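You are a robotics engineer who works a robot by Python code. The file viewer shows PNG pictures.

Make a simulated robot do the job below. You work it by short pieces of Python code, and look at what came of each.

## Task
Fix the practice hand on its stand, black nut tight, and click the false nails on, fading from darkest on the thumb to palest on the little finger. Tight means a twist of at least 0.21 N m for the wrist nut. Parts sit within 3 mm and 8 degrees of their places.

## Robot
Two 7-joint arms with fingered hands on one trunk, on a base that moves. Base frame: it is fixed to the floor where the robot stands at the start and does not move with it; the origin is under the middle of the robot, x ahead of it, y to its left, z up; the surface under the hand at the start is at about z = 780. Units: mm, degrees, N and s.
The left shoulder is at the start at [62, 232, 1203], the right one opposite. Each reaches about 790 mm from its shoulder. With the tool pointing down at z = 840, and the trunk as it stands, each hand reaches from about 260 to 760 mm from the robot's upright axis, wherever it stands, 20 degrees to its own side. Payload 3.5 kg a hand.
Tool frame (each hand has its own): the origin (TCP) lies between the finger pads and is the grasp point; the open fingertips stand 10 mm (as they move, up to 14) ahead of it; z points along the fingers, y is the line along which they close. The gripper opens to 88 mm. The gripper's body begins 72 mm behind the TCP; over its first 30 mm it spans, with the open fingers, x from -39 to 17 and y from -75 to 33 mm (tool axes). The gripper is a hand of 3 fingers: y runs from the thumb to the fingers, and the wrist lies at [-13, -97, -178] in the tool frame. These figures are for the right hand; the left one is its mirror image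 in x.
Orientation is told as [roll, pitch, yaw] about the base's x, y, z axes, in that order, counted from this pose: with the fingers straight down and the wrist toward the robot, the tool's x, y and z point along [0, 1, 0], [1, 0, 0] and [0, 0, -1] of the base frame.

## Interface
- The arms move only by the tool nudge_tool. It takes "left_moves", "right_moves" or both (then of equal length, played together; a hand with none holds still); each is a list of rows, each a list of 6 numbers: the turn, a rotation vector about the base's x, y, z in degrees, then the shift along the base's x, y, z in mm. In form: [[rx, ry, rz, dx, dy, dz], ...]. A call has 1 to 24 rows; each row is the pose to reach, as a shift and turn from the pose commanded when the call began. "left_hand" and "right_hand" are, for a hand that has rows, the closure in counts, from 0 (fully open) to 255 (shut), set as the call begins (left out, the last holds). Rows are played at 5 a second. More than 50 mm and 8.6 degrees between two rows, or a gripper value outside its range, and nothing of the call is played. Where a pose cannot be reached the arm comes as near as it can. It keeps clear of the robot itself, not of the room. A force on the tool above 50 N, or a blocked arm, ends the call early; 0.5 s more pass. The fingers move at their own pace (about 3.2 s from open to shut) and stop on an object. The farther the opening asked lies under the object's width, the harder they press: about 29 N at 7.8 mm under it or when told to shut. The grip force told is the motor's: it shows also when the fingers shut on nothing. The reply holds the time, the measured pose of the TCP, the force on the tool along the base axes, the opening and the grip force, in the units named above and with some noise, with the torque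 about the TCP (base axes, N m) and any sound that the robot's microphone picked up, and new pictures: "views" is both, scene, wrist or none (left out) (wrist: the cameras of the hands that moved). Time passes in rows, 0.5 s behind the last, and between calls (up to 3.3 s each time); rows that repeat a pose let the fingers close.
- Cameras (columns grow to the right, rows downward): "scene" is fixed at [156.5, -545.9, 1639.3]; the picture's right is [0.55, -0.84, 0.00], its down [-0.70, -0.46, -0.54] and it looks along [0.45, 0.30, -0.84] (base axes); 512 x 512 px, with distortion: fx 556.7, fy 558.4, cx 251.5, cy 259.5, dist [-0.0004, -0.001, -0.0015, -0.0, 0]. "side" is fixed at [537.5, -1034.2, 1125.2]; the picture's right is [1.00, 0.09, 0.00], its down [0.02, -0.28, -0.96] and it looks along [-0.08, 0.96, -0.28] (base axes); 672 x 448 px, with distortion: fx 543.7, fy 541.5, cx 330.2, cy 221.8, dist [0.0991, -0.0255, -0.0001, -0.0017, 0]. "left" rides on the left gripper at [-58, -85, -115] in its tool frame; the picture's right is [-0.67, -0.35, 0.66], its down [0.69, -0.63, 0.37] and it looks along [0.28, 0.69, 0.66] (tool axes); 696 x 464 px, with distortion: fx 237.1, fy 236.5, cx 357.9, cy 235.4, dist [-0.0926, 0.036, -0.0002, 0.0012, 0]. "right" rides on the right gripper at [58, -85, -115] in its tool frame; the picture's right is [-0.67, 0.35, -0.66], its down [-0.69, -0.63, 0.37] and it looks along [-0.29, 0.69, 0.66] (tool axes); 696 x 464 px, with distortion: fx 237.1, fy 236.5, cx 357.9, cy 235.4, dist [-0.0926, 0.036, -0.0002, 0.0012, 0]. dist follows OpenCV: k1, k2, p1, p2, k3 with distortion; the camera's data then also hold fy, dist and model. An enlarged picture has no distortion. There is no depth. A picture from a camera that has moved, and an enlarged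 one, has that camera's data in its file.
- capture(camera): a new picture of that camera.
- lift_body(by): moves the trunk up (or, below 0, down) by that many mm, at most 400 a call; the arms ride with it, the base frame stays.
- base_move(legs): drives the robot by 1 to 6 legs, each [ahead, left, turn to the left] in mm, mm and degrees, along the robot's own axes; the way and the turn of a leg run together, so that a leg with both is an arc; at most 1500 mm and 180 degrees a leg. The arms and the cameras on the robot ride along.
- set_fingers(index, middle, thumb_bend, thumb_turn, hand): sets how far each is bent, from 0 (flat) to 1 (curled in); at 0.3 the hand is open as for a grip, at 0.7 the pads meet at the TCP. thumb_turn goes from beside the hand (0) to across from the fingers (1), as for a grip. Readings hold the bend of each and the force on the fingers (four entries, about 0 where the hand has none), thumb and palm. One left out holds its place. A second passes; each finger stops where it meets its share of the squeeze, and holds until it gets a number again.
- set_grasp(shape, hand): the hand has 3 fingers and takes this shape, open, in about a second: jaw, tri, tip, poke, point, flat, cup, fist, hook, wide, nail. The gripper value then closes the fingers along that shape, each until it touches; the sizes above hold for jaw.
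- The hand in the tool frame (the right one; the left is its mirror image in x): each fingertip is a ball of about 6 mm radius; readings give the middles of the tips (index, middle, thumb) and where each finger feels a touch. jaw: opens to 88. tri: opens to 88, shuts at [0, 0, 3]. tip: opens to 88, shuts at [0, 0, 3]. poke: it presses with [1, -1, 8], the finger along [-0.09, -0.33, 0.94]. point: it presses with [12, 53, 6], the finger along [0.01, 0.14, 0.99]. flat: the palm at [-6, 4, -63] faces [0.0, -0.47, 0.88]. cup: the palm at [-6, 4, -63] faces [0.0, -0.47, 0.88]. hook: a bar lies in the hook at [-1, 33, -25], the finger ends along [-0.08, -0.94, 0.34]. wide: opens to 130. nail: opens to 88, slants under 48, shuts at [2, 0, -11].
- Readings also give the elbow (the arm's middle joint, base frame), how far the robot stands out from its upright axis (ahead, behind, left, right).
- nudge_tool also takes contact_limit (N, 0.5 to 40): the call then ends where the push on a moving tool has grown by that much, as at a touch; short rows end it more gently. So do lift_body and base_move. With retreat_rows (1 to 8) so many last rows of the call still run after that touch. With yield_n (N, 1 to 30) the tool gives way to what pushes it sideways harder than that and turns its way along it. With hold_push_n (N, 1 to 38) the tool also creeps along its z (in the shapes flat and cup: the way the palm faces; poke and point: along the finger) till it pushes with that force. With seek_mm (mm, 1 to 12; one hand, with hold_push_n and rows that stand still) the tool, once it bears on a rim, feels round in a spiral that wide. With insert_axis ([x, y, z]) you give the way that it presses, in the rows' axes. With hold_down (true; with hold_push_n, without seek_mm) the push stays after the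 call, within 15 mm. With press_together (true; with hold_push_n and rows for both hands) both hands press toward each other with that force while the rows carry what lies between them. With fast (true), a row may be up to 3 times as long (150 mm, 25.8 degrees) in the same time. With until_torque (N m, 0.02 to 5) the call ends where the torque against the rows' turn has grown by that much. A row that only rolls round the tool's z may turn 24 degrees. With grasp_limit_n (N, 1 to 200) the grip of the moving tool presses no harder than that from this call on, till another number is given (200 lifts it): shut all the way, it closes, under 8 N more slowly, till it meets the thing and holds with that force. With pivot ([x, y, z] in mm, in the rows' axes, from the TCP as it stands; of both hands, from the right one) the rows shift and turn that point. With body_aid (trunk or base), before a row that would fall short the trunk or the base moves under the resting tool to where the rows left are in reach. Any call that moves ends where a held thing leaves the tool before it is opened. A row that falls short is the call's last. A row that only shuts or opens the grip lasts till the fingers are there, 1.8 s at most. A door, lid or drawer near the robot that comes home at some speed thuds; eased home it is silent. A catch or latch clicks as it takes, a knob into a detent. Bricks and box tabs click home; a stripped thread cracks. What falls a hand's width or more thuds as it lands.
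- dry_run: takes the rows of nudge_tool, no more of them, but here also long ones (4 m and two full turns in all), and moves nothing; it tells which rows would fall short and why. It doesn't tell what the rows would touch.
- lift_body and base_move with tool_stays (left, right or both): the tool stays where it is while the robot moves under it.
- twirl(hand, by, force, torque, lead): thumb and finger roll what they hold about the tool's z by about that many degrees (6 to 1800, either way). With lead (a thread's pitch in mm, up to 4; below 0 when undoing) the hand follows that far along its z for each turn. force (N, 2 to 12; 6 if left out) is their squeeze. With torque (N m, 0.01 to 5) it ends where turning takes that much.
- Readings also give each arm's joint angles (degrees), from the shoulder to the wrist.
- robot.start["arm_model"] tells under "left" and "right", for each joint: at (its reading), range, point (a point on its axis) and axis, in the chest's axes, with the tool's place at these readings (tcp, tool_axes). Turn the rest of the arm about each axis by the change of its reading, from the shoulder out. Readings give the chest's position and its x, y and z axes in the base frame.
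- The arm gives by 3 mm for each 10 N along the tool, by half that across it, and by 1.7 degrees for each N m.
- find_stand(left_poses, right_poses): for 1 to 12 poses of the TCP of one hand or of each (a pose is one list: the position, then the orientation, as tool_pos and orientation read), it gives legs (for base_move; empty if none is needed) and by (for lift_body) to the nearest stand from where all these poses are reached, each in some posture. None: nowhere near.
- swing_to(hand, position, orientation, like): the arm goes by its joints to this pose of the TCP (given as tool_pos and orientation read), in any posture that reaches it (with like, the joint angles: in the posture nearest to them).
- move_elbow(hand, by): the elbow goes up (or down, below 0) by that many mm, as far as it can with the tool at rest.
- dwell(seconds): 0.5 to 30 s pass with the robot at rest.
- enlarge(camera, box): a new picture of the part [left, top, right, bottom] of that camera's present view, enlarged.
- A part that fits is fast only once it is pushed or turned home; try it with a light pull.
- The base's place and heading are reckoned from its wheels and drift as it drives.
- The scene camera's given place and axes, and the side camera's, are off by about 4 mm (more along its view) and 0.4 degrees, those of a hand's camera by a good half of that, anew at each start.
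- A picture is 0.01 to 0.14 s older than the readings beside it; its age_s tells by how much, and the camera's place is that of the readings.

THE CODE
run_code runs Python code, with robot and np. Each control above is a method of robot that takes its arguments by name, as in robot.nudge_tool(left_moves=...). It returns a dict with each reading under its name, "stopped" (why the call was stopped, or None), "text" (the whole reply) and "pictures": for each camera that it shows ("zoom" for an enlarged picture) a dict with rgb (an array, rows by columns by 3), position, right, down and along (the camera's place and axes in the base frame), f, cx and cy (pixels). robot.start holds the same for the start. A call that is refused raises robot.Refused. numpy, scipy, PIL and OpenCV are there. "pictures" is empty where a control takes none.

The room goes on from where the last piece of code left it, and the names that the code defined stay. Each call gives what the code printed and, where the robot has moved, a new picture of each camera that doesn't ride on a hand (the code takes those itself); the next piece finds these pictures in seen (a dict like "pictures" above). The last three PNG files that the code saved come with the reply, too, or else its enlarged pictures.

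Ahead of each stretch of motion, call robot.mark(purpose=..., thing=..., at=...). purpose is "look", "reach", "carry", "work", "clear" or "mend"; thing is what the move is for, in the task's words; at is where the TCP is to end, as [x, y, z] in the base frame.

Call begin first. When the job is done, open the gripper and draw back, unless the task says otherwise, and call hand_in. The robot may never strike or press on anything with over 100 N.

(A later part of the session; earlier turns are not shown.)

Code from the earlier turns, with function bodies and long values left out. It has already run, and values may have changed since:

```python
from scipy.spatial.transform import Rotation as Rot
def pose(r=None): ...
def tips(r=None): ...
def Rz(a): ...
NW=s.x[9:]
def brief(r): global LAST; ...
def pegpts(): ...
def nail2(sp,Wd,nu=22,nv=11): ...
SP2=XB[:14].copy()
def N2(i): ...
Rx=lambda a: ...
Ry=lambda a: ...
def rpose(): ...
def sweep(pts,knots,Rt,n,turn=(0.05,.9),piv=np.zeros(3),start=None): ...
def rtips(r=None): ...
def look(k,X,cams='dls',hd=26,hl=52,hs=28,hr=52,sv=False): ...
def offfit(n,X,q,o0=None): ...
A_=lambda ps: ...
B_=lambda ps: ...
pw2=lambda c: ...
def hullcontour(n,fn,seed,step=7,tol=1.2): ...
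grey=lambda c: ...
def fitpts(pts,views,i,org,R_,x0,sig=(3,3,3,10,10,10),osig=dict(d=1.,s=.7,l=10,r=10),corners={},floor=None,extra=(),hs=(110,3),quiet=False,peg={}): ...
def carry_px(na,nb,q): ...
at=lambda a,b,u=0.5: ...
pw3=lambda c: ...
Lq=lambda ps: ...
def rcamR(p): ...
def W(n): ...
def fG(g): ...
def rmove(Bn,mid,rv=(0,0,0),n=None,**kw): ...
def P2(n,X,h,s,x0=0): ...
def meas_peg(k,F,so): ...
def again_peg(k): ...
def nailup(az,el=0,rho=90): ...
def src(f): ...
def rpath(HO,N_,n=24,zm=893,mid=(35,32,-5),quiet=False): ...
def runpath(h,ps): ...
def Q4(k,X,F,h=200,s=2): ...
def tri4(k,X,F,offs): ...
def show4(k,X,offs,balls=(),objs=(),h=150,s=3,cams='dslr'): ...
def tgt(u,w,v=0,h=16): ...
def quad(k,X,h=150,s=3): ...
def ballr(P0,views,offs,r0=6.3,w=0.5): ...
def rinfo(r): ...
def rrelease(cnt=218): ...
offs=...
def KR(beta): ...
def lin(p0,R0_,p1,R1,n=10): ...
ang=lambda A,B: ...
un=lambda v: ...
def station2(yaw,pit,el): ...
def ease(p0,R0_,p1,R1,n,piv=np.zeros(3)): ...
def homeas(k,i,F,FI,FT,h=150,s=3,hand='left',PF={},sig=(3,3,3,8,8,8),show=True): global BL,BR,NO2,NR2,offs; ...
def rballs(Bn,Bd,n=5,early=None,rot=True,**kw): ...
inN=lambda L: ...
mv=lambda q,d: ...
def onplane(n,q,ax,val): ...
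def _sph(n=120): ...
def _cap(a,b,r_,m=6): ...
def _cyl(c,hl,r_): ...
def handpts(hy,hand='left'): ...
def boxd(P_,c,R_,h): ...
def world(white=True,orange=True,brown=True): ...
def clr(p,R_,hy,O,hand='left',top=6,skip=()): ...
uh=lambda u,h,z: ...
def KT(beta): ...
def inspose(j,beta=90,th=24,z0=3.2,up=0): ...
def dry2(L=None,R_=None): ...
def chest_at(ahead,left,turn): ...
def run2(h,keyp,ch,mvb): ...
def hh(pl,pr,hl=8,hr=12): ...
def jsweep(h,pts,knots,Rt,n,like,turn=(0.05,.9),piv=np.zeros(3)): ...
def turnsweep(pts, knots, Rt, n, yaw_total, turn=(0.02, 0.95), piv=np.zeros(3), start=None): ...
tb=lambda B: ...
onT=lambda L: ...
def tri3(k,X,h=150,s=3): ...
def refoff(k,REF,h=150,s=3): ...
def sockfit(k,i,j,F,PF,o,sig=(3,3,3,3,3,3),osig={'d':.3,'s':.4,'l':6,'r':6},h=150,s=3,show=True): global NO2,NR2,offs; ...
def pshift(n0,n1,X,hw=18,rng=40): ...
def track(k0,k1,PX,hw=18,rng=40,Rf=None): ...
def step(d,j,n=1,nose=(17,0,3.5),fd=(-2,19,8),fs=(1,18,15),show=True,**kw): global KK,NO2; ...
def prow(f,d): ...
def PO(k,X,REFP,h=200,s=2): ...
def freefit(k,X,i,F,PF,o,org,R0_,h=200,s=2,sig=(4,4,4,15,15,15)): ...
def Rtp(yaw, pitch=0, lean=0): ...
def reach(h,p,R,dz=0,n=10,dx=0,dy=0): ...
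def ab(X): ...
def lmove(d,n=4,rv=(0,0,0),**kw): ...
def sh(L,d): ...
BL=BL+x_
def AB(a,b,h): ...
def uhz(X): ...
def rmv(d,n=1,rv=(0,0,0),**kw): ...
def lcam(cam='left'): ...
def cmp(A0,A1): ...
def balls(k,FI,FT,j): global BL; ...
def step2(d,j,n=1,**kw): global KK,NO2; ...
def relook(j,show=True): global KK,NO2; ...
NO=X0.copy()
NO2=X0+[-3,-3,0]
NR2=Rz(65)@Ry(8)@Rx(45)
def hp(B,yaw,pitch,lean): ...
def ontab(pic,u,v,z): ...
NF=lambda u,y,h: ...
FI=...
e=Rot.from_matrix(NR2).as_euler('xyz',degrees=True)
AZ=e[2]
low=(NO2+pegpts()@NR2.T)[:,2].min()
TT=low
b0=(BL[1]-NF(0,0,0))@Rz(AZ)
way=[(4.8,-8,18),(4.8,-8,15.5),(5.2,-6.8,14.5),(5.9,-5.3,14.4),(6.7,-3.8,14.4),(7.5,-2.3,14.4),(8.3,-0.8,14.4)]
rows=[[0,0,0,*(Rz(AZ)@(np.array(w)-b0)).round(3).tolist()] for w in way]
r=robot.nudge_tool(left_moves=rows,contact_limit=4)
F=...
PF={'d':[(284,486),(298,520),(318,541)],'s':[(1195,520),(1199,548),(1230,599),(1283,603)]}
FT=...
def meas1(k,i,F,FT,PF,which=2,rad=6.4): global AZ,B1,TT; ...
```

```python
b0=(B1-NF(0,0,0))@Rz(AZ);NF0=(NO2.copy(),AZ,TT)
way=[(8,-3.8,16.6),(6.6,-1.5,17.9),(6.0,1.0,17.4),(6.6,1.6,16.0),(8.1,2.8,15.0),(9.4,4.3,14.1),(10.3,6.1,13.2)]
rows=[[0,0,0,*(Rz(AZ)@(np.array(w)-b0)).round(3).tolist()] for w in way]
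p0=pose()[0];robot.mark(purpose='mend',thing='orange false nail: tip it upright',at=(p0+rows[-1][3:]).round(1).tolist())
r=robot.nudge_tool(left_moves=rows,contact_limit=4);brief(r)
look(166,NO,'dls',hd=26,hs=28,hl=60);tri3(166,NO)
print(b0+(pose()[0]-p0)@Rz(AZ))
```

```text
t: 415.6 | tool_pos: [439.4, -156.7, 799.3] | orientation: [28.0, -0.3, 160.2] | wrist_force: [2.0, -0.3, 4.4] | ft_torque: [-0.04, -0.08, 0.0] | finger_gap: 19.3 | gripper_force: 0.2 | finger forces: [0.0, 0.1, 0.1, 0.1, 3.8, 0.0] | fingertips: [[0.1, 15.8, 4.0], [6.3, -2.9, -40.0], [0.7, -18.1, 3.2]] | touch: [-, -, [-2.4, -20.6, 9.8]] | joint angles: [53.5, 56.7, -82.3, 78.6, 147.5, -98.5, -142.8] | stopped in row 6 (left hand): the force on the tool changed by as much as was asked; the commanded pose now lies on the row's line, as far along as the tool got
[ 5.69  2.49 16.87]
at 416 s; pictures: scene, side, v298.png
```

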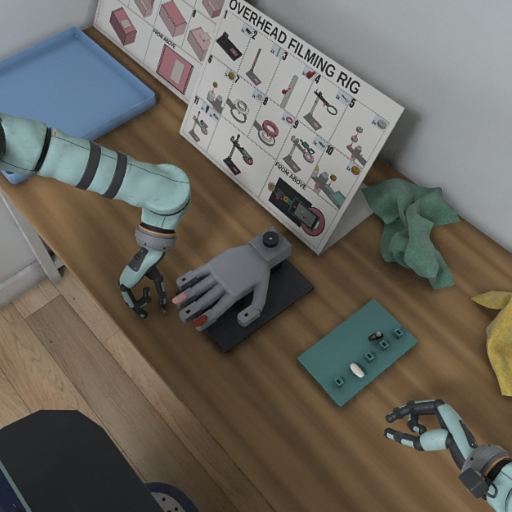

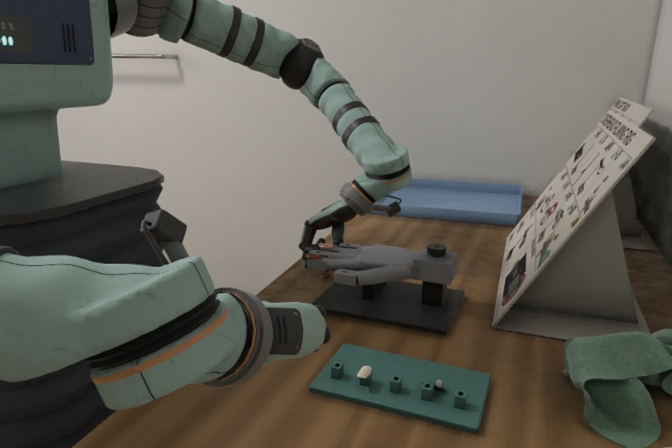

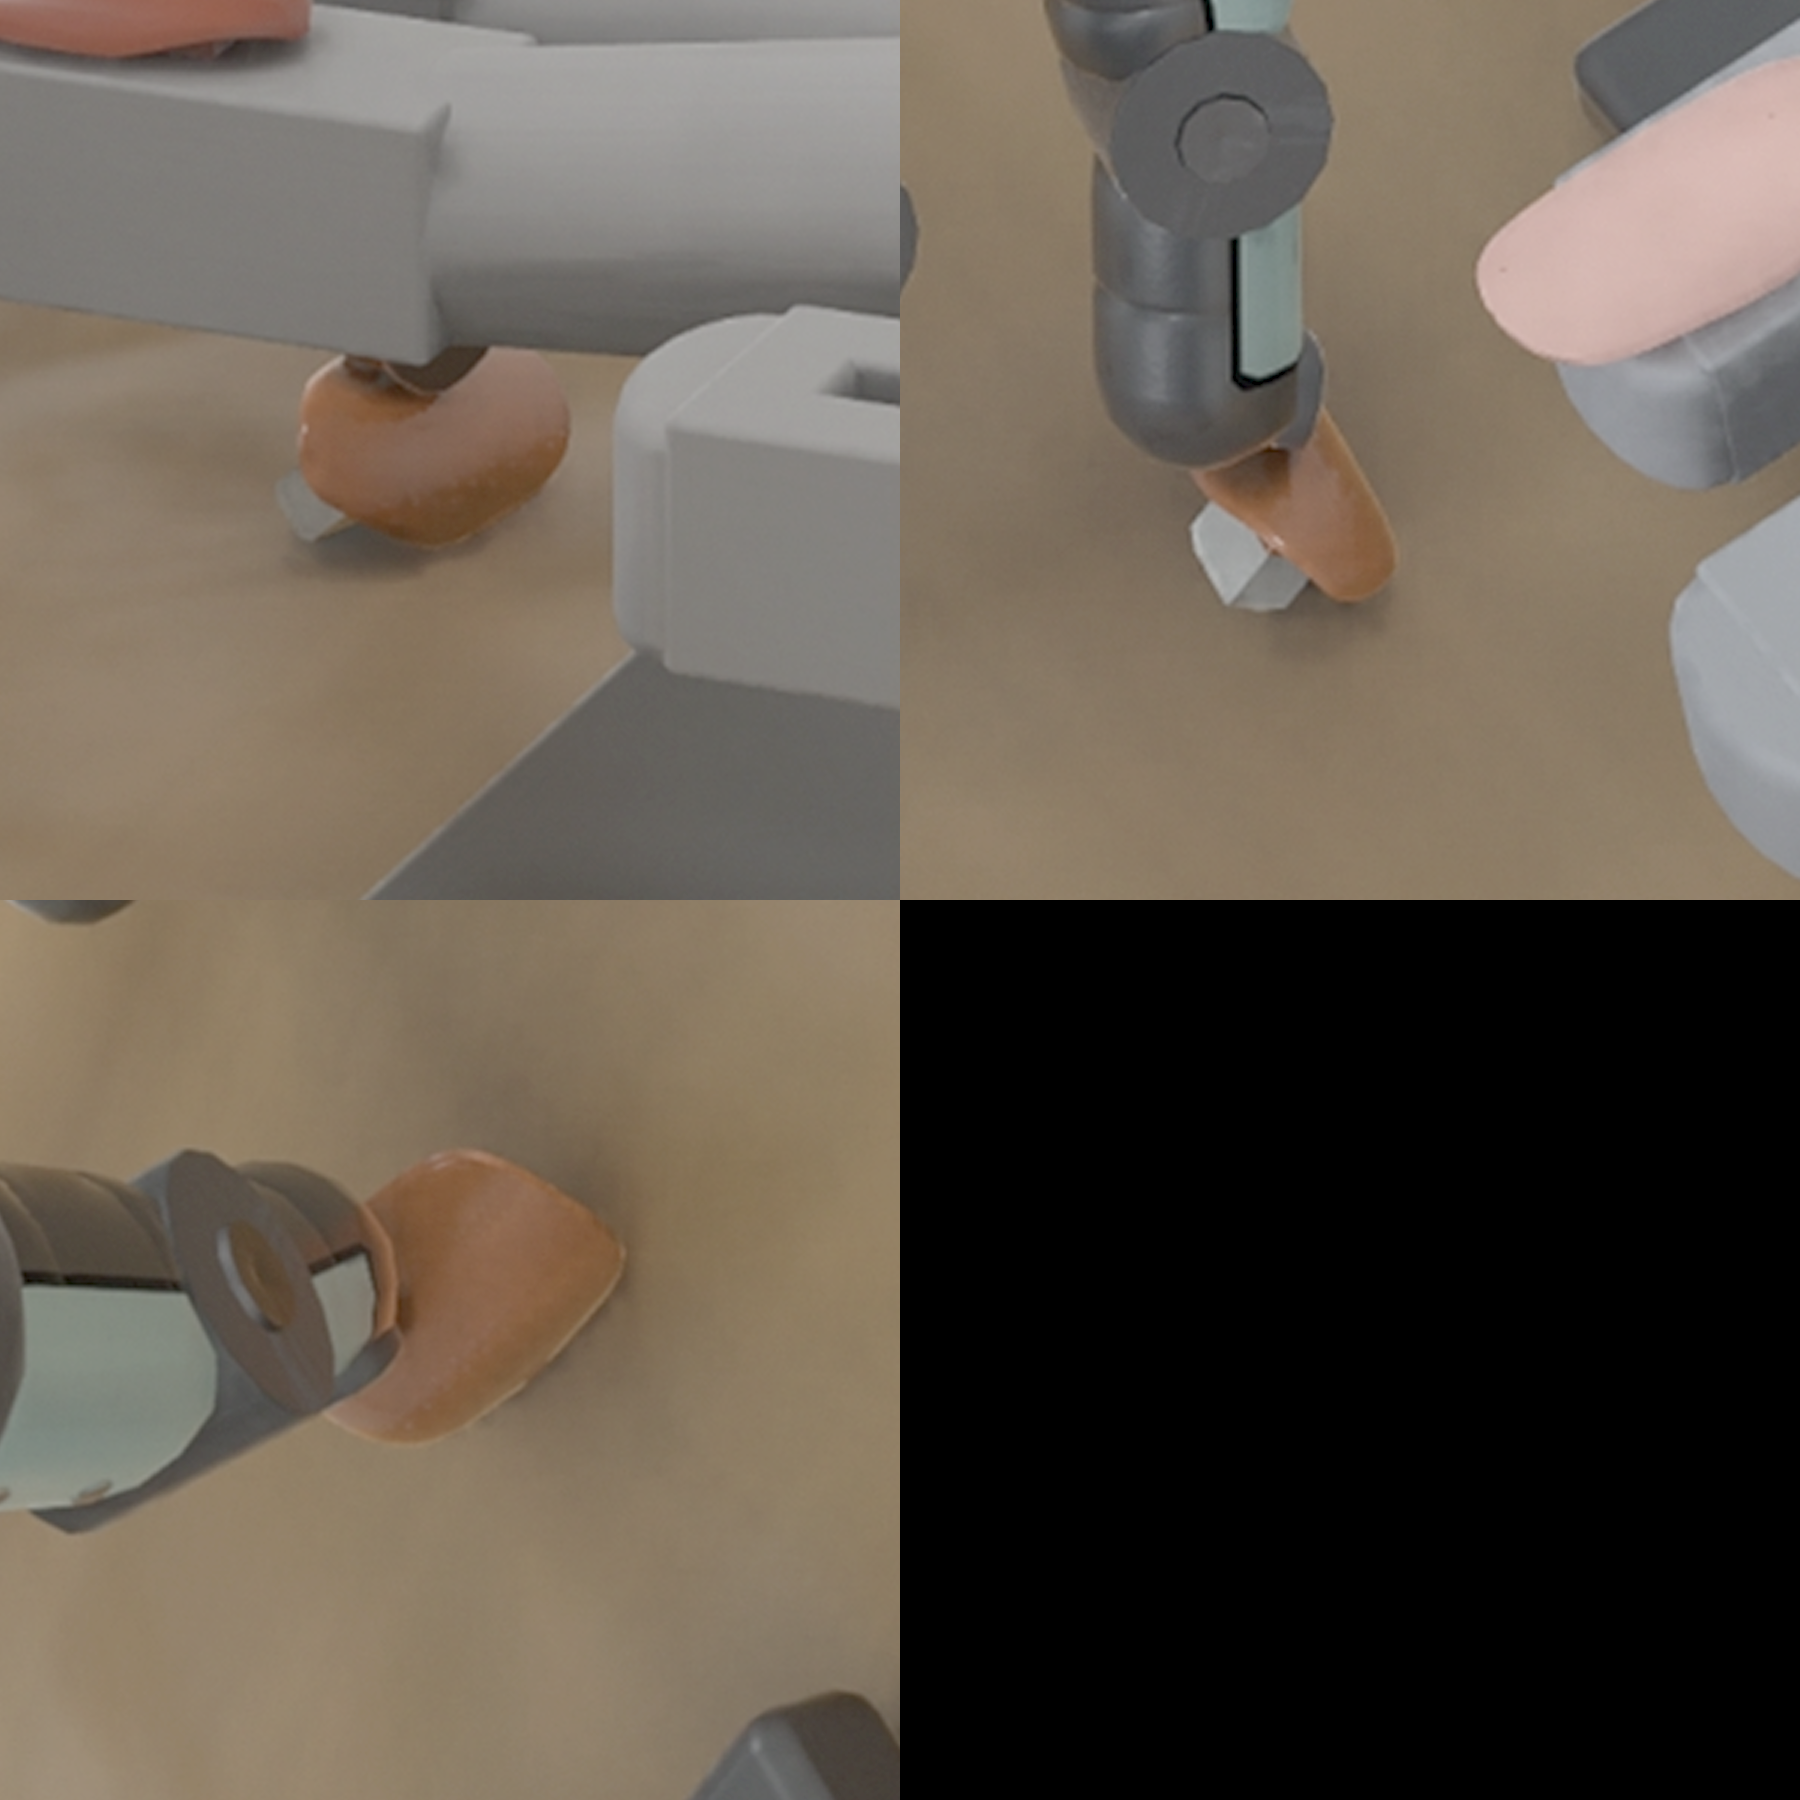

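```python
F={'d':[(310,385),(299,435),(308,485),(355,520),(425,548),(475,537),(545,485),(570,425),(555,375)],
's':[(1200,482),(1250,530),(1315,585),(1350,602),(1386,580),(1395,550),(1372,485),(1330,415)],
'l':[(465,1149),(420,1166),(375,1197),(535,1175),(595,1220),(627,1252),(610,1292),(560,1350),(500,1405),(410,1443),(350,1428)]}
PF={'d':[(276,486),(290,520),(310,541)],'s':[(1190,525),(1194,553),(1225,604),(1278,609)]}
FT={'s':[(1094,365),(1105,410),(1135,448),(1185,467),(1235,460),(1265,445)],'l':[(265,1162),(315,1170),(358,1200),(388,1245),(399,1295)]}
meas1(166,0,F,FT,PF)
p,R=pose();tc=p+R@np.array([-2.4,-20.6,9.8])+(B1-tips()[2]);print('touch rel',(tc-NF(0,0,0))@Rz(AZ),(tc-NO2)@NR2,'from ball',(tc-B1)@R)
print((NO2-NF0[0])@Rz(NF0[1]))
```

```text
nail [-0.36  0.14 -0.26  0.09  0.13  0.19] peg tip [-0.37  0.15 -6.26] cost 20.4 {'d166_n': [-0.5, 1.5], 's166_n': [-0.1, 1.3], 'l166_n': [-5.6, 17.3]}
nail in left tool [ -0.96 -17.17  18.08] [ 49.56 -25.17   2.19]
nail in right tool [141.08 146.79 372.46] [ 67.68 -53.35 146.15]
(np.float64(6.45), np.float64(0.37))
[ 454.23 -169.7   782.32] [48.15  4.86 61.8 ]
lowest 777.2010466940337 776.765372188385 788.3300312334117
ball rel [ 5.89  1.39 16.69] in nail [4.89 9.89 6.99]
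touch rel [ 7.4  -0.9  11.42] [6.84 4.54 5.27] from ball [-3.5 -2.5  4.1]
[-0.36  0.29 -0.04]
at 416 s; pictures: v299.png
```

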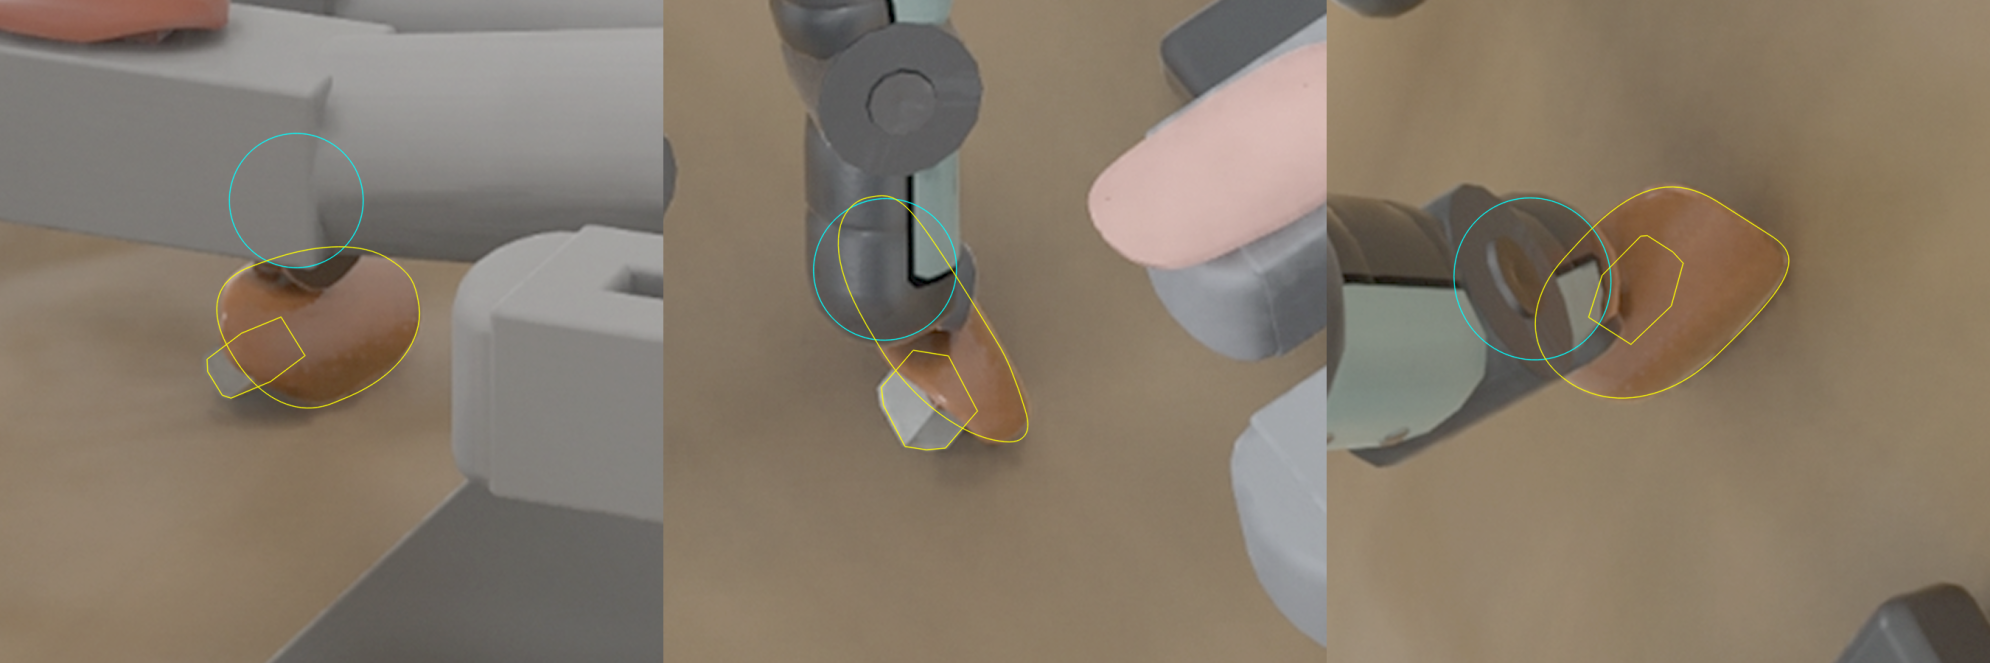

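```python
from scipy.optimize import brentq
SH=nail2(SP2,NW[0],60,31);PG=pegpts()
def rest(phi):
    f=lambda th:(SH@(Ry(th)@Rx(phi)).T)[:,2].min()+0.6-(PG@(Ry(th)@Rx(phi)).T)[:,2].min()
    return brentq(f,4,50)
def near(b):
    d=np.linalg.norm(SH-b,axis=1);i=d.argmin();return SH[i],d[i]
def rollsim(b_n,phi0=46):
    R=Ry(rest(phi0))@Rx(phi0);o=np.array([0,0,-(PG@R.T)[:,2].min()]);c,d=near(b_n);b_n=c+(b_n-c)/d*6.2;b=o+R@b_n
    for k,phi in enumerate(np.arange(phi0-1,-1,-1.)):
        A=PG[(PG@R.T)[:,2].argmin()];B=SH[(SH@R.T)[:,2].argmin()];R2=Ry(rest(phi))@Rx(phi)
        a0=R@(B-A);a1=R2@(B-A);R2=Rz(np.degrees(np.arctan2(a0[1],a0[0])-np.arctan2(a1[1],a1[0])))@R2;o2=o+R@A-R2@A
        c,d=near((b-o)@R);b=b+(o2+R2@c)-(o+R@c);o,R=o2,R2;c,d=near((b-o)@R);b=o+R@(c+((b-o)@R-c)/d*6.2)
        if k%5==0: 
            fn=b+Rz(-AZ)@pose()[1]@[0,-4.3,7.6]
            print(Rot.from_matrix(R).as_euler('xyz',degrees=True).round(0),'o',o.round(1),'ball',b.round(1),'c',c.round(1),'com h %.2f'%(o+R@[3.7,0,1.2])[2],'fn in nail',((fn-o)@R).round(1))
for bn in([13.5,7.5,7.5],[13,9,6],[15.5,7,7]): print(bn);rollsim(np.array(bn,float))
```

```text
[13.5, 7.5, 7.5]
[45. 10. -0.] o [0.1 0.1 5.5] ball [15.2 -0.1 14.1] c [12.9  4.2  2.8] com h 5.67 fn in nail [11.7 -0.7  6.2]
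[40. 14. -1.] o [0.6 0.6 5.8] ball [15.8  0.6 13.3] c [12.6  3.7  3.1] com h 5.81 fn in nail [11.8 -1.   5.8]
[35. 18. -2.] o [1.  1.1 6.1] ball [16.3  1.3 12.7] c [11.9  3.3  3.5] com h 5.91 fn in nail [12.  -1.3  5.4]
[30. 21. -3.] o [1.3 1.5 6.3] ball [16.7  1.9 12.1] c [11.9  3.3  3.5] com h 5.95 fn in nail [12.2 -1.4  5. ]
[25. 23. -5.] o [1.7 2.  6.4] ball [17.   2.4 11.6] c [11.6  3.3  3.5] com h 5.96 fn in nail [12.3 -1.5  4.7]
[20. 26. -7.] o [2.  2.5 6.5] ball [17.3  2.9 11.1] c [11.2  2.7  3.9] com h 5.93 fn in nail [12.5 -1.5  4.4]
[15. 27. -9.] o [2.2 3.  6.5] ball [17.5  3.3 10.6] c [10.9  2.7  3.9] com h 5.86 fn in nail [12.7 -1.4  4.1]
[ 10.  29. -11.] o [2.5 3.5 6.5] ball [17.7  3.7 10.2] c [10.9  2.7  3.9] com h 5.77 fn in nail [12.8 -1.4  3.8]
[  5.  30. -13.] o [2.7 3.9 6.5] ball [17.9  4.1  9.8] c [10.5  2.1  4.2] com h 5.66 fn in nail [13.  -1.3  3.6]
[  0.  31. -16.] o [2.9 4.4 6.4] ball [18.1  4.5  9.4] c [10.5  2.1  4.2] com h 5.52 fn in nail [13.1 -1.1  3.5]
[13, 9, 6]
[45. 10. -0.] o [0.1 0.1 5.5] ball [14.8  2.1 14.4] c [12.6  5.2  2. ] com h 5.67 fn in nail [11.2  1.   4.9]
[40. 14. -1.] o [0.6 0.6 5.8] ball [15.4  2.8 13.6] c [11.9  4.8  2.4] com h 5.81 fn in nail [11.3  0.7  4.5]
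[35. 18. -2.] o [1.  1.1 6.1] ball [15.9  3.5 12.8] c [11.6  4.9  2.4] com h 5.91 fn in nail [11.5  0.5  4.1]
[30. 21. -3.] o [1.3 1.5 6.3] ball [16.3  4.1 12.2] c [11.2  4.5  2.7] com h 5.95 fn in nail [11.6  0.4  3.8]
[25. 23. -5.] o [1.7 2.  6.4] ball [16.6  4.6 11.5] c [10.9  4.5  2.7] com h 5.96 fn in nail [11.8  0.4  3.5]
[20. 26. -7.] o [2.  2.5 6.5] ball [16.9  5.1 11. ] c [10.9  3.9  3.2] com h 5.93 fn in nail [12.   0.4  3.3]
[15. 27. -9.] o [2.2 3.  6.5] ball [17.1  5.5 10.4] c [10.5  4.   3.2] com h 5.86 fn in nail [12.1  0.5  3. ]
[ 10.  29. -11.] o [2.5 3.5 6.5] ball [17.3  6.   9.9] c [10.1  3.4  3.6] com h 5.77 fn in nail [12.2  0.6  2.8]
[  5.  30. -13.] o [2.7 3.9 6.5] ball [17.5  6.3  9.4] c [10.1  3.4  3.6] com h 5.66 fn in nail [12.3  0.7  2.7]
[  0.  31. -16.] o [2.9 4.4 6.4] ball [17.6  6.7  8.9] c [9.7 3.4 3.6] com h 5.52 fn in nail [12.4  0.9  2.5]
[15.5, 7, 7]
[45. 10. -0.] o [0.1 0.1 5.5] ball [17.2 -0.2 13.5] c [14.8  3.8  2.9] com h 5.67 fn in nail [13.8 -0.9  6.1]
[40. 14. -1.] o [0.6 0.6 5.8] ball [17.8  0.5 12.6] c [14.3  3.4  3.2] com h 5.81 fn in nail [13.9 -1.2  5.7]
[35. 18. -2.] o [1.  1.1 6.1] ball [18.2  1.1 11.9] c [14.   3.5  3.2] com h 5.91 fn in nail [14.1 -1.4  5.3]
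[30. 21. -3.] o [1.3 1.5 6.3] ball [18.6  1.7 11.2] c [13.7  3.   3.5] com h 5.95 fn in nail [14.3 -1.5  4.9]
[25. 23. -5.] o [1.7 2.  6.4] ball [18.8  2.1 10.6] c [13.5  3.1  3.5] com h 5.96 fn in nail [14.4 -1.6  4.6]
[20. 26. -7.] o [2.  2.5 6.5] ball [19.1  2.6 10. ] c [13.2  2.5  3.8] com h 5.93 fn in nail [14.6 -1.6  4.3]
[15. 27. -9.] o [2.2 3.  6.5] ball [19.3  2.9  9.5] c [13.2  2.5  3.8] com h 5.86 fn in nail [14.8 -1.6  4. ]
[ 10.  29. -11.] o [2.5 3.5 6.5] ball [19.4  3.3  9. ] c [12.9  2.6  3.8] com h 5.77 fn in nail [14.9 -1.5  3.7]
[  5.  30. -13.] o [2.7 3.9 6.5] ball [19.6  3.6  8.6] c [12.6  2.   4.1] com h 5.66 fn in nail [15.1 -1.4  3.5]
[  0.  31. -16.] o [2.9 4.4 6.4] ball [19.7  3.9  8.2] c [12.6  2.   4.1] com h 5.52 fn in nail [15.2 -1.3  3.3]
at 416 s; pictures: none, as the robot has not moved
```

```python
b0=(B1-NF(0,0,0))@Rz(AZ)+[0.5,0.5,-1.0];t0=tips()[2];dB=B1-t0
way=[(6.3,1.4,17.6),(8,0.8,18.6),(11,0.2,18.2),(13.2,0,17.0),(13.8,0,15.8)]
rows=[[0,0,0,*(Rz(AZ)@(np.array(w)-b0)).round(3).tolist()] for w in way]
p0=pose()[0];robot.mark(purpose='mend',thing='orange false nail: tip it upright',at=(p0+rows[-1][3:]).round(1).tolist())
r=robot.nudge_tool(left_moves=rows);brief(r)
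look(167,NO,'dls',hd=26,hs=28,hl=60);tri3(167,NO)
print((tips()[2]+dB-NF(0,0,0))@Rz(AZ))
```

```text
t: 417.1 | tool_pos: [446.1, -149.5, 797.5] | orientation: [28.0, -0.4, 160.2] | wrist_force: [0.1, 0.6, -1.0] | ft_torque: [0.0, 0.0, 0.01] | finger_gap: 19.3 | gripper_force: 0.1 | finger forces: [0.1, 0.0, 0.0, 0.0, 0.0, 0.0] | fingertips: [[0.1, 15.8, 4.0], [6.3, -2.9, -40.0], [0.1, -16.8, 2.6]] | joint angles: [53.4, 56.6, -82.1, 76.7, 148.2, -99.9, -143.7]
[14.64  2.09 14.05]
at 417 s; pictures: scene, side, v300.png
```

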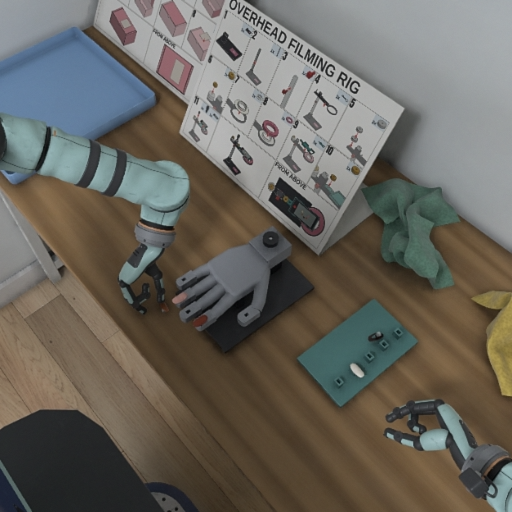

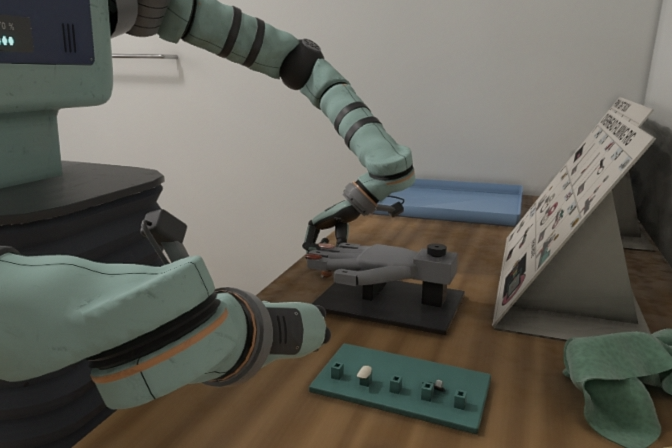

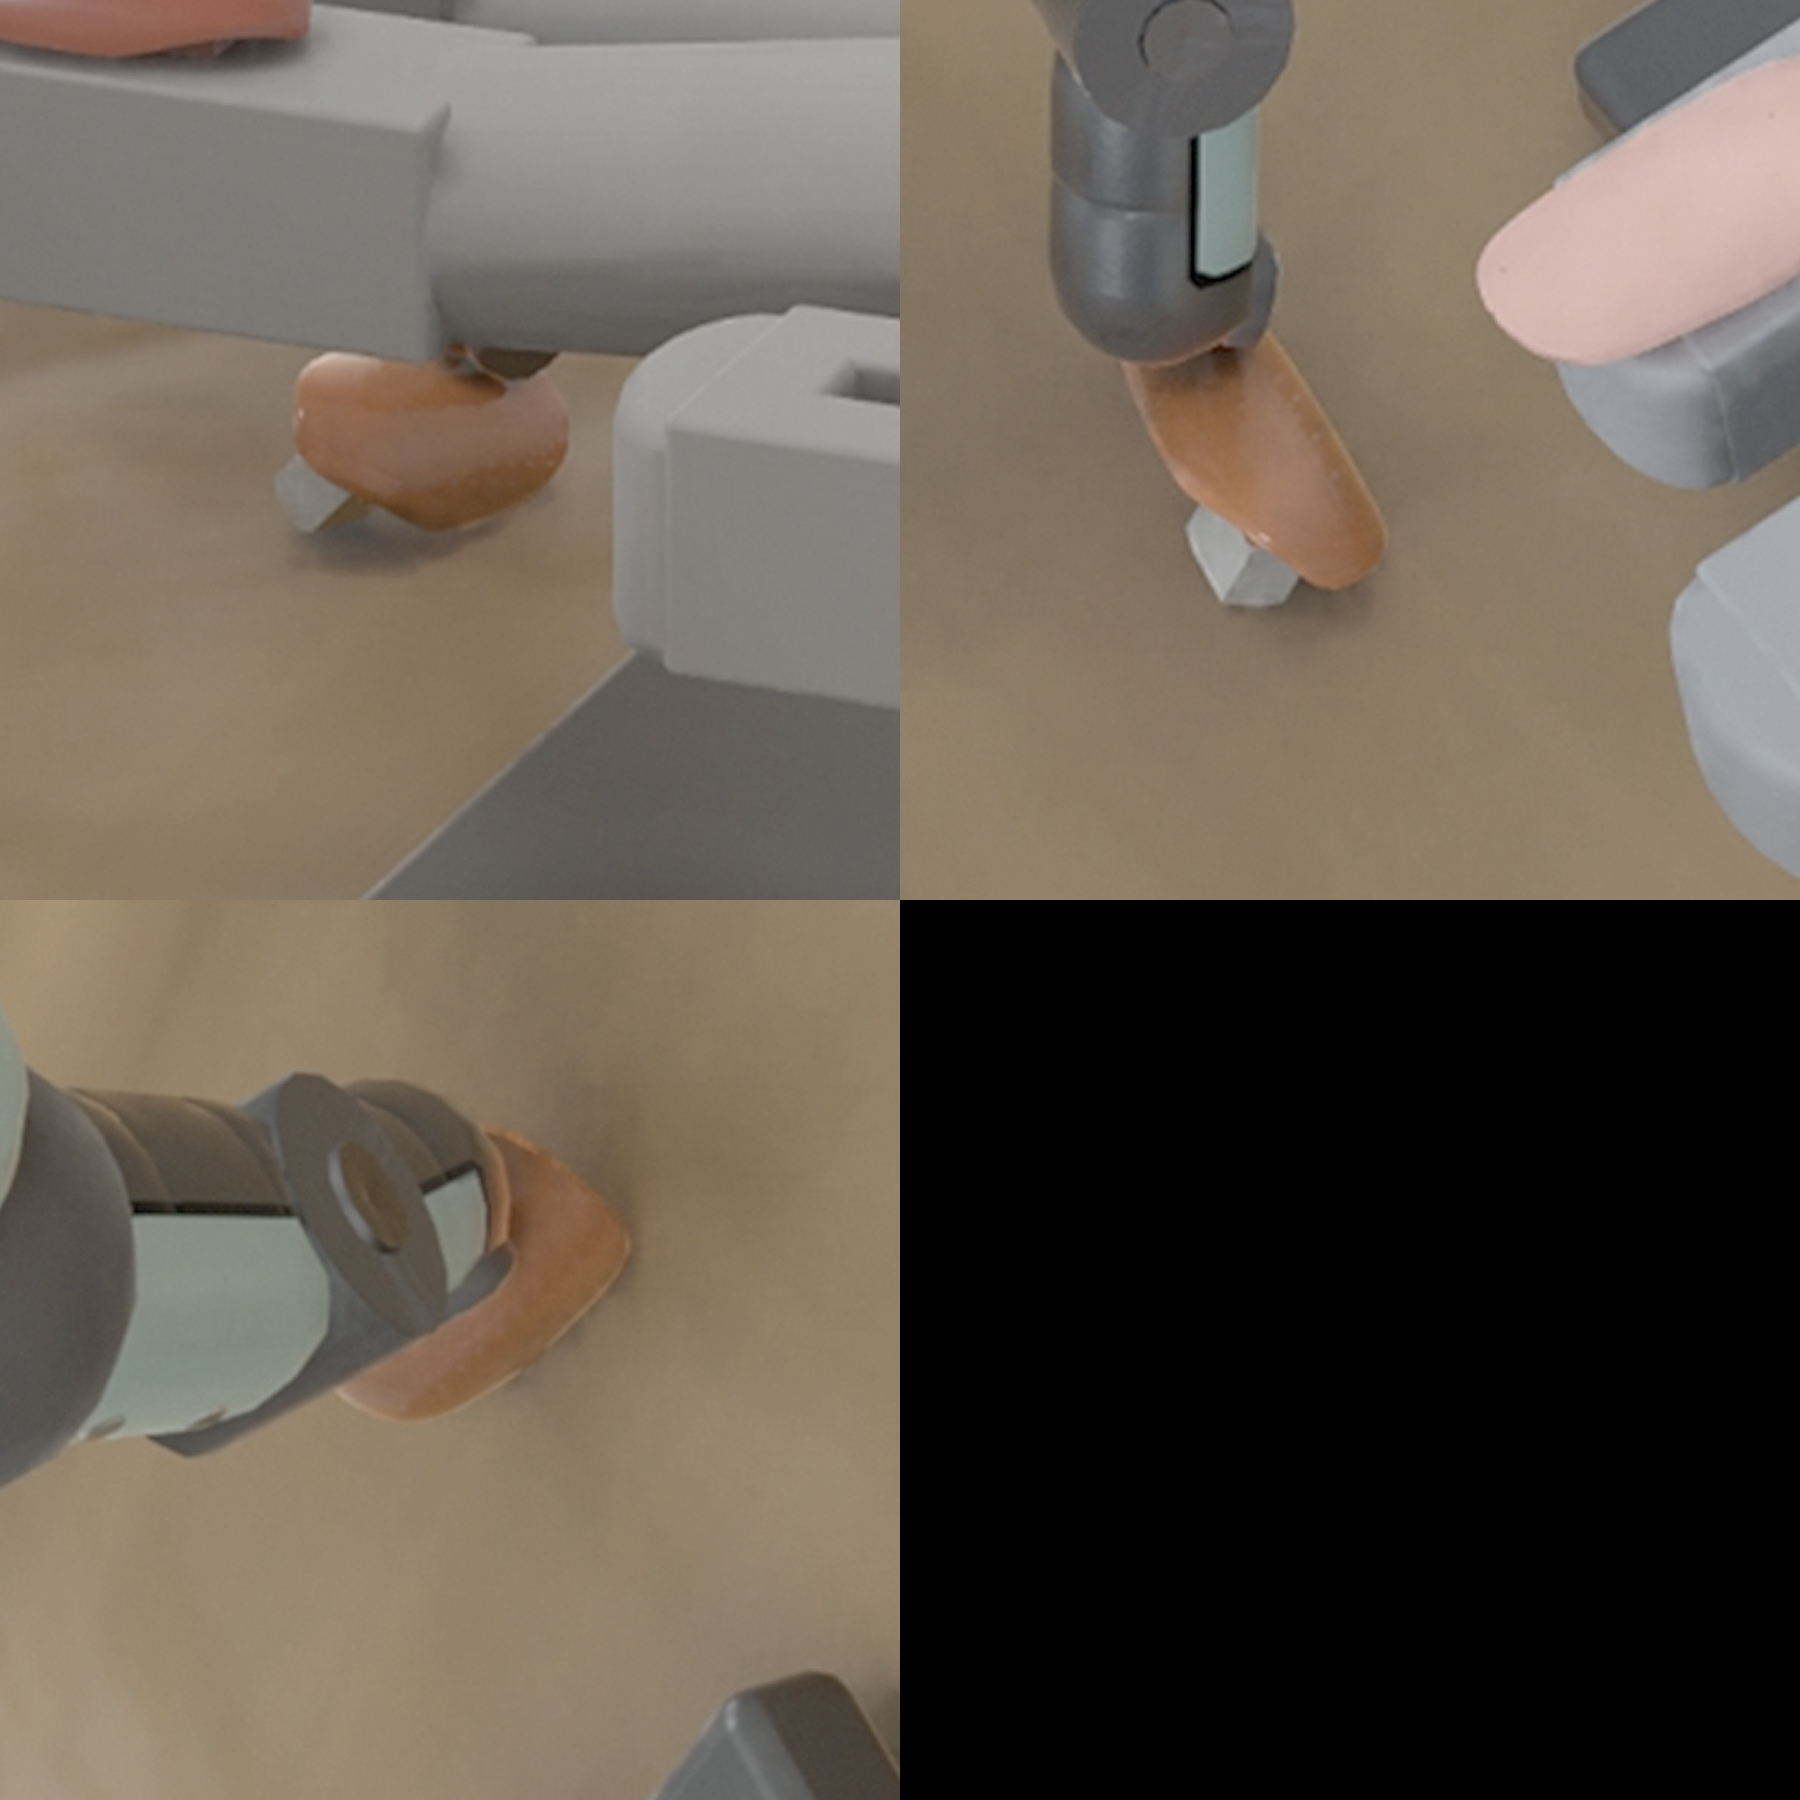

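```python
way=[(0.7,0.9,-0.5),(1.4,1.9,-1.1),(2.0,2.9,-1.6),(2.4,3.8,-2.1)]
rows=[[0,0,0,*(Rz(AZ)@np.array(w)).round(3).tolist()] for w in way]
r=robot.nudge_tool(left_moves=rows);brief(r)
look(168,NO,'dls',hd=26,hs=28,hl=60);tri3(168,NO)
print((tips()[2]+dB-NF(0,0,0))@Rz(AZ))
```

```text
t: 418.1 | tool_pos: [442.6, -147.9, 795.5] | orientation: [28.0, -0.4, 160.2] | wrist_force: [0.4, -0.5, 0.1] | ft_torque: [-0.02, 0.02, 0.02] | finger_gap: 19.3 | gripper_force: 0.0 | finger forces: [0.1, 0.0, 0.1, 0.1, 0.0, 0.0] | fingertips: [[0.1, 15.8, 4.0], [6.3, -2.9, -40.0], [0.1, -16.8, 2.6]] | joint angles: [52.9, 57.0, -82.0, 77.1, 147.8, -99.6, -144.0]
[16.56  5.52 12.95]
at 418 s; pictures: scene, side, v301.png
```

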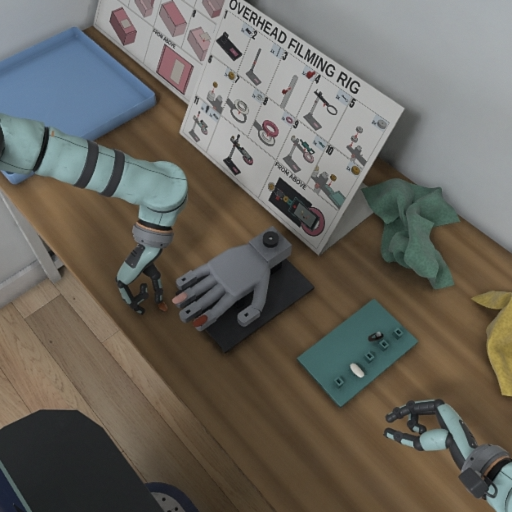

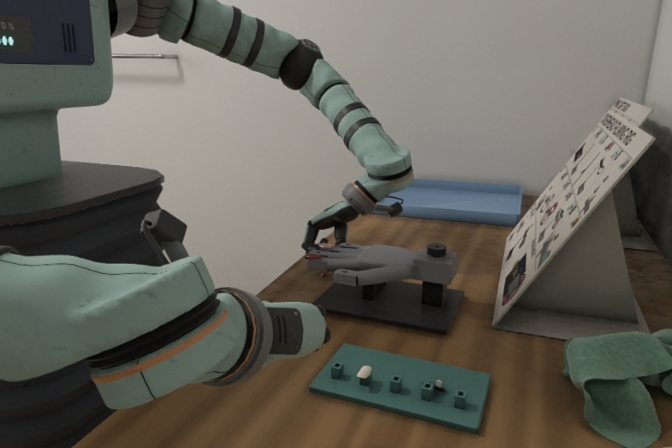

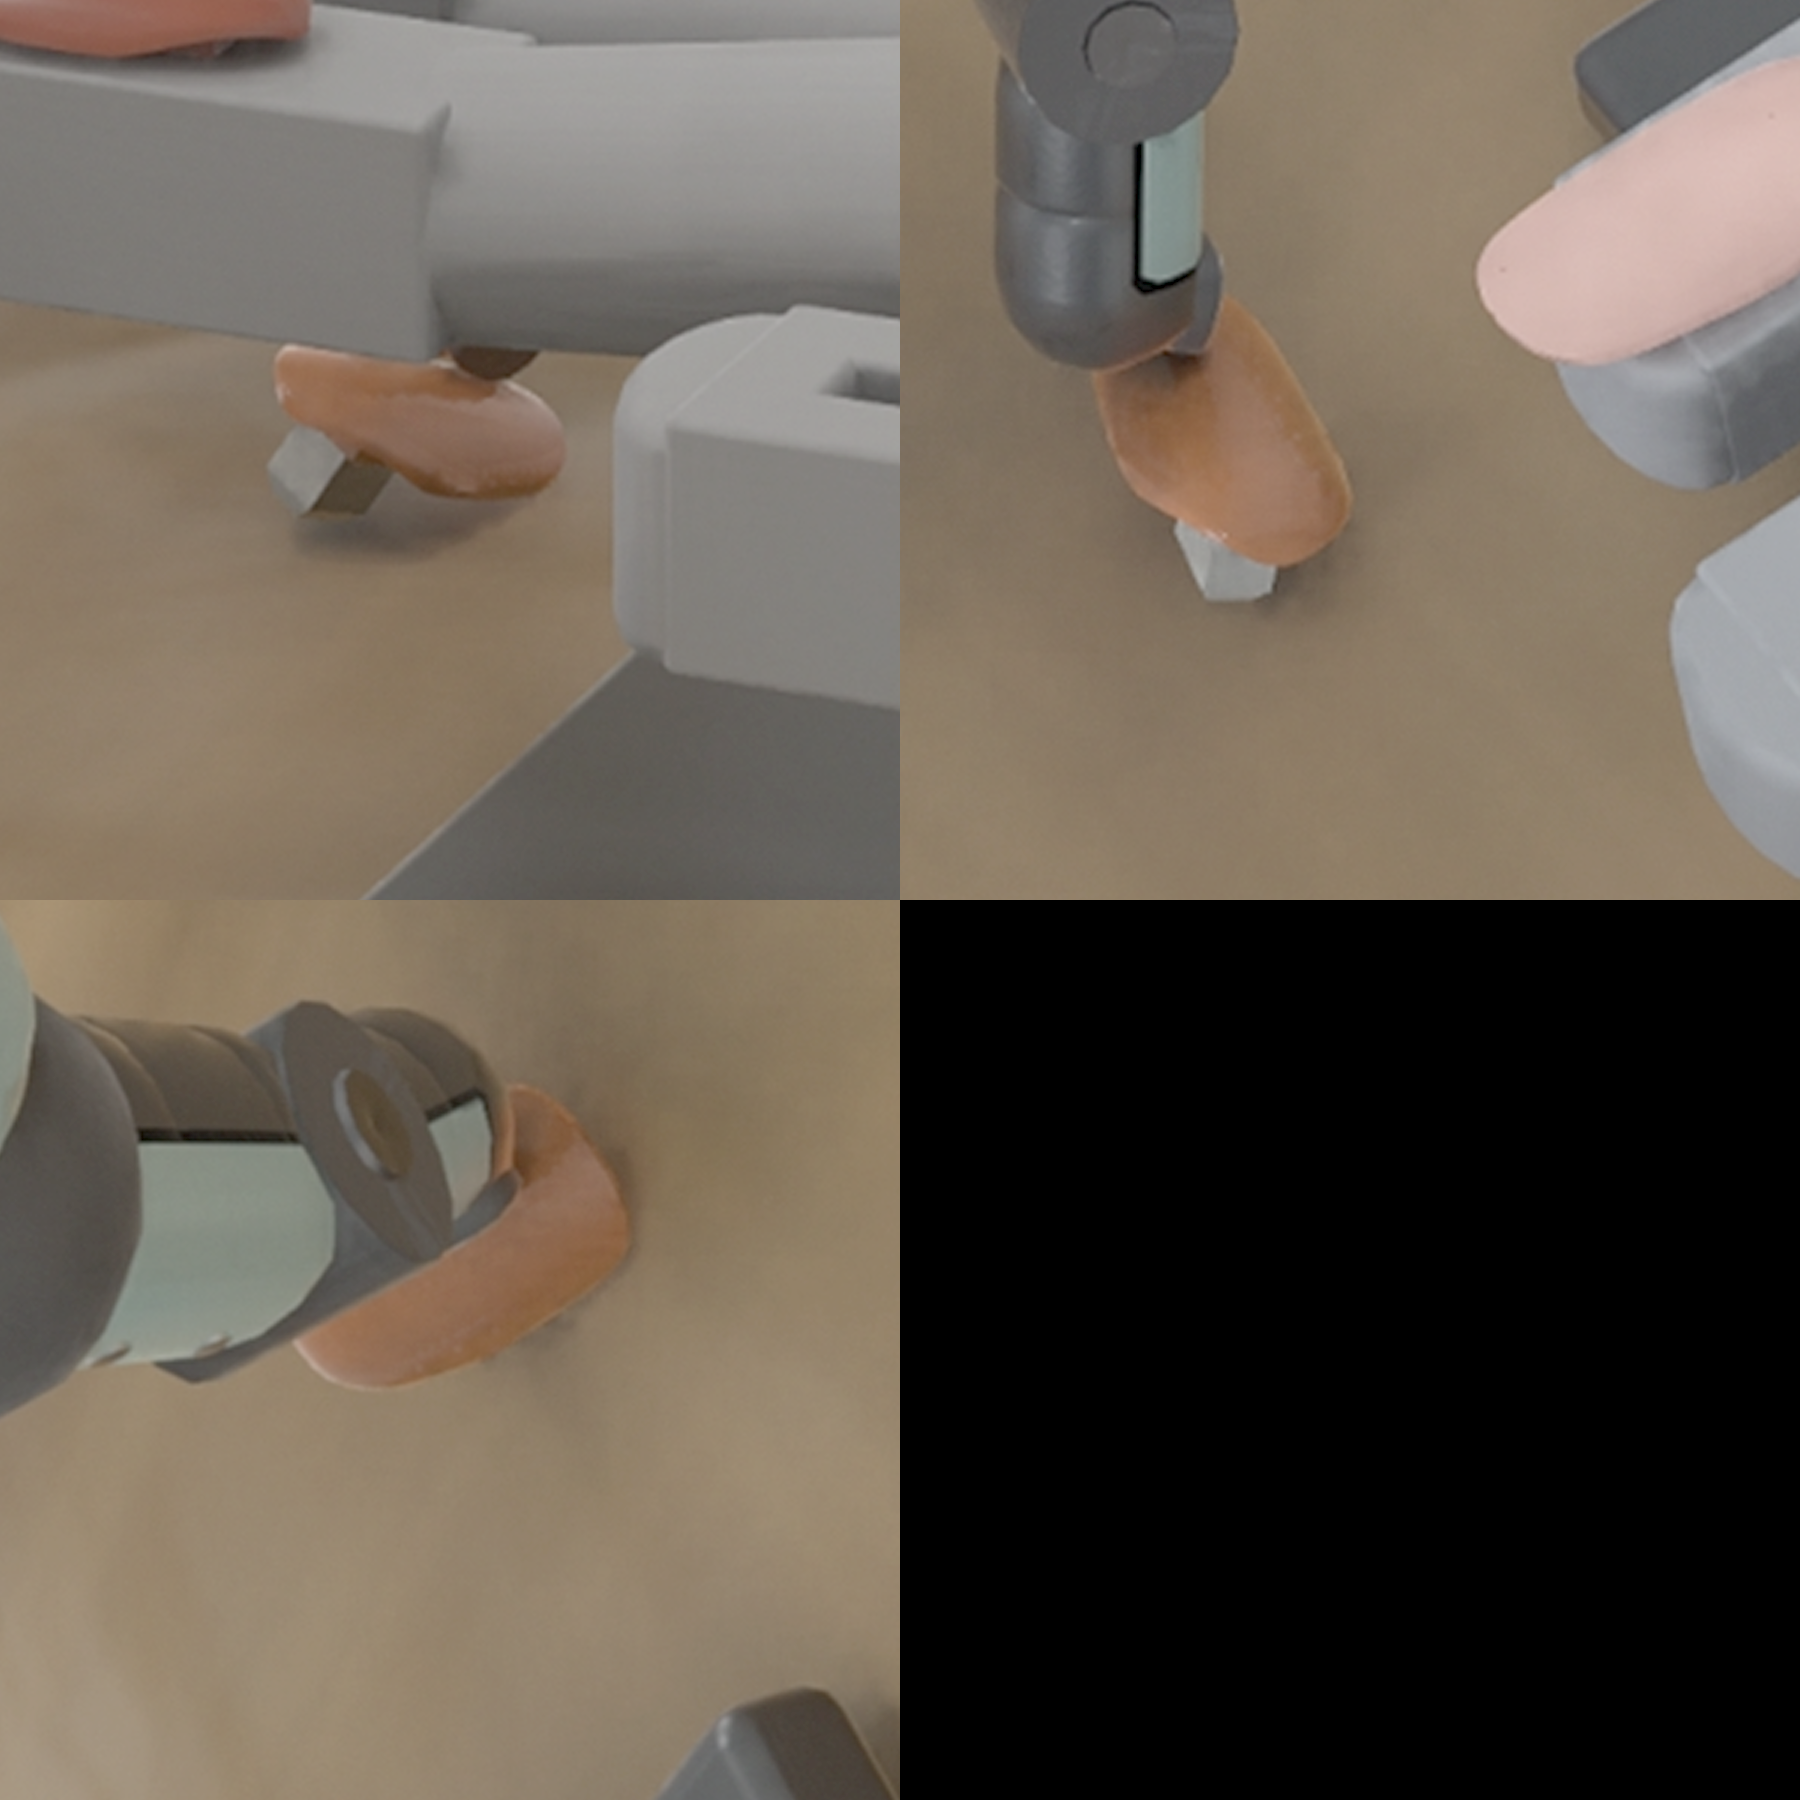

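```python
way=[(0.5,1.0,-0.6),(1.0,2.1,-1.1),(1.4,3.2,-1.5)]
rows=[[0,0,0,*(Rz(AZ)@np.array(w)).round(3).tolist()] for w in way]
r=robot.nudge_tool(left_moves=rows);brief(r)
look(169,NO,'dls',hd=26,hs=28,hl=60);tri3(169,NO)
print((tips()[2]+dB-NF(0,0,0))@Rz(AZ))
```

```text
t: 418.9 | tool_pos: [442.7, -144.3, 794.7] | orientation: [28.0, -0.4, 160.2] | wrist_force: [0.0, -0.2, -0.4] | ft_torque: [0.03, 0.0, 0.01] | finger_gap: 19.3 | gripper_force: 0.1 | finger forces: [0.0, 0.0, 0.1, 0.0, 0.0, 0.0] | fingertips: [[0.1, 15.8, 4.0], [6.3, -2.9, -40.0], [0.1, -16.8, 2.6]] | joint angles: [52.5, 57.2, -81.9, 77.1, 147.6, -99.5, -144.4]
[19.6   6.54 10.65]
at 419 s; pictures: scene, side, v302.png
```

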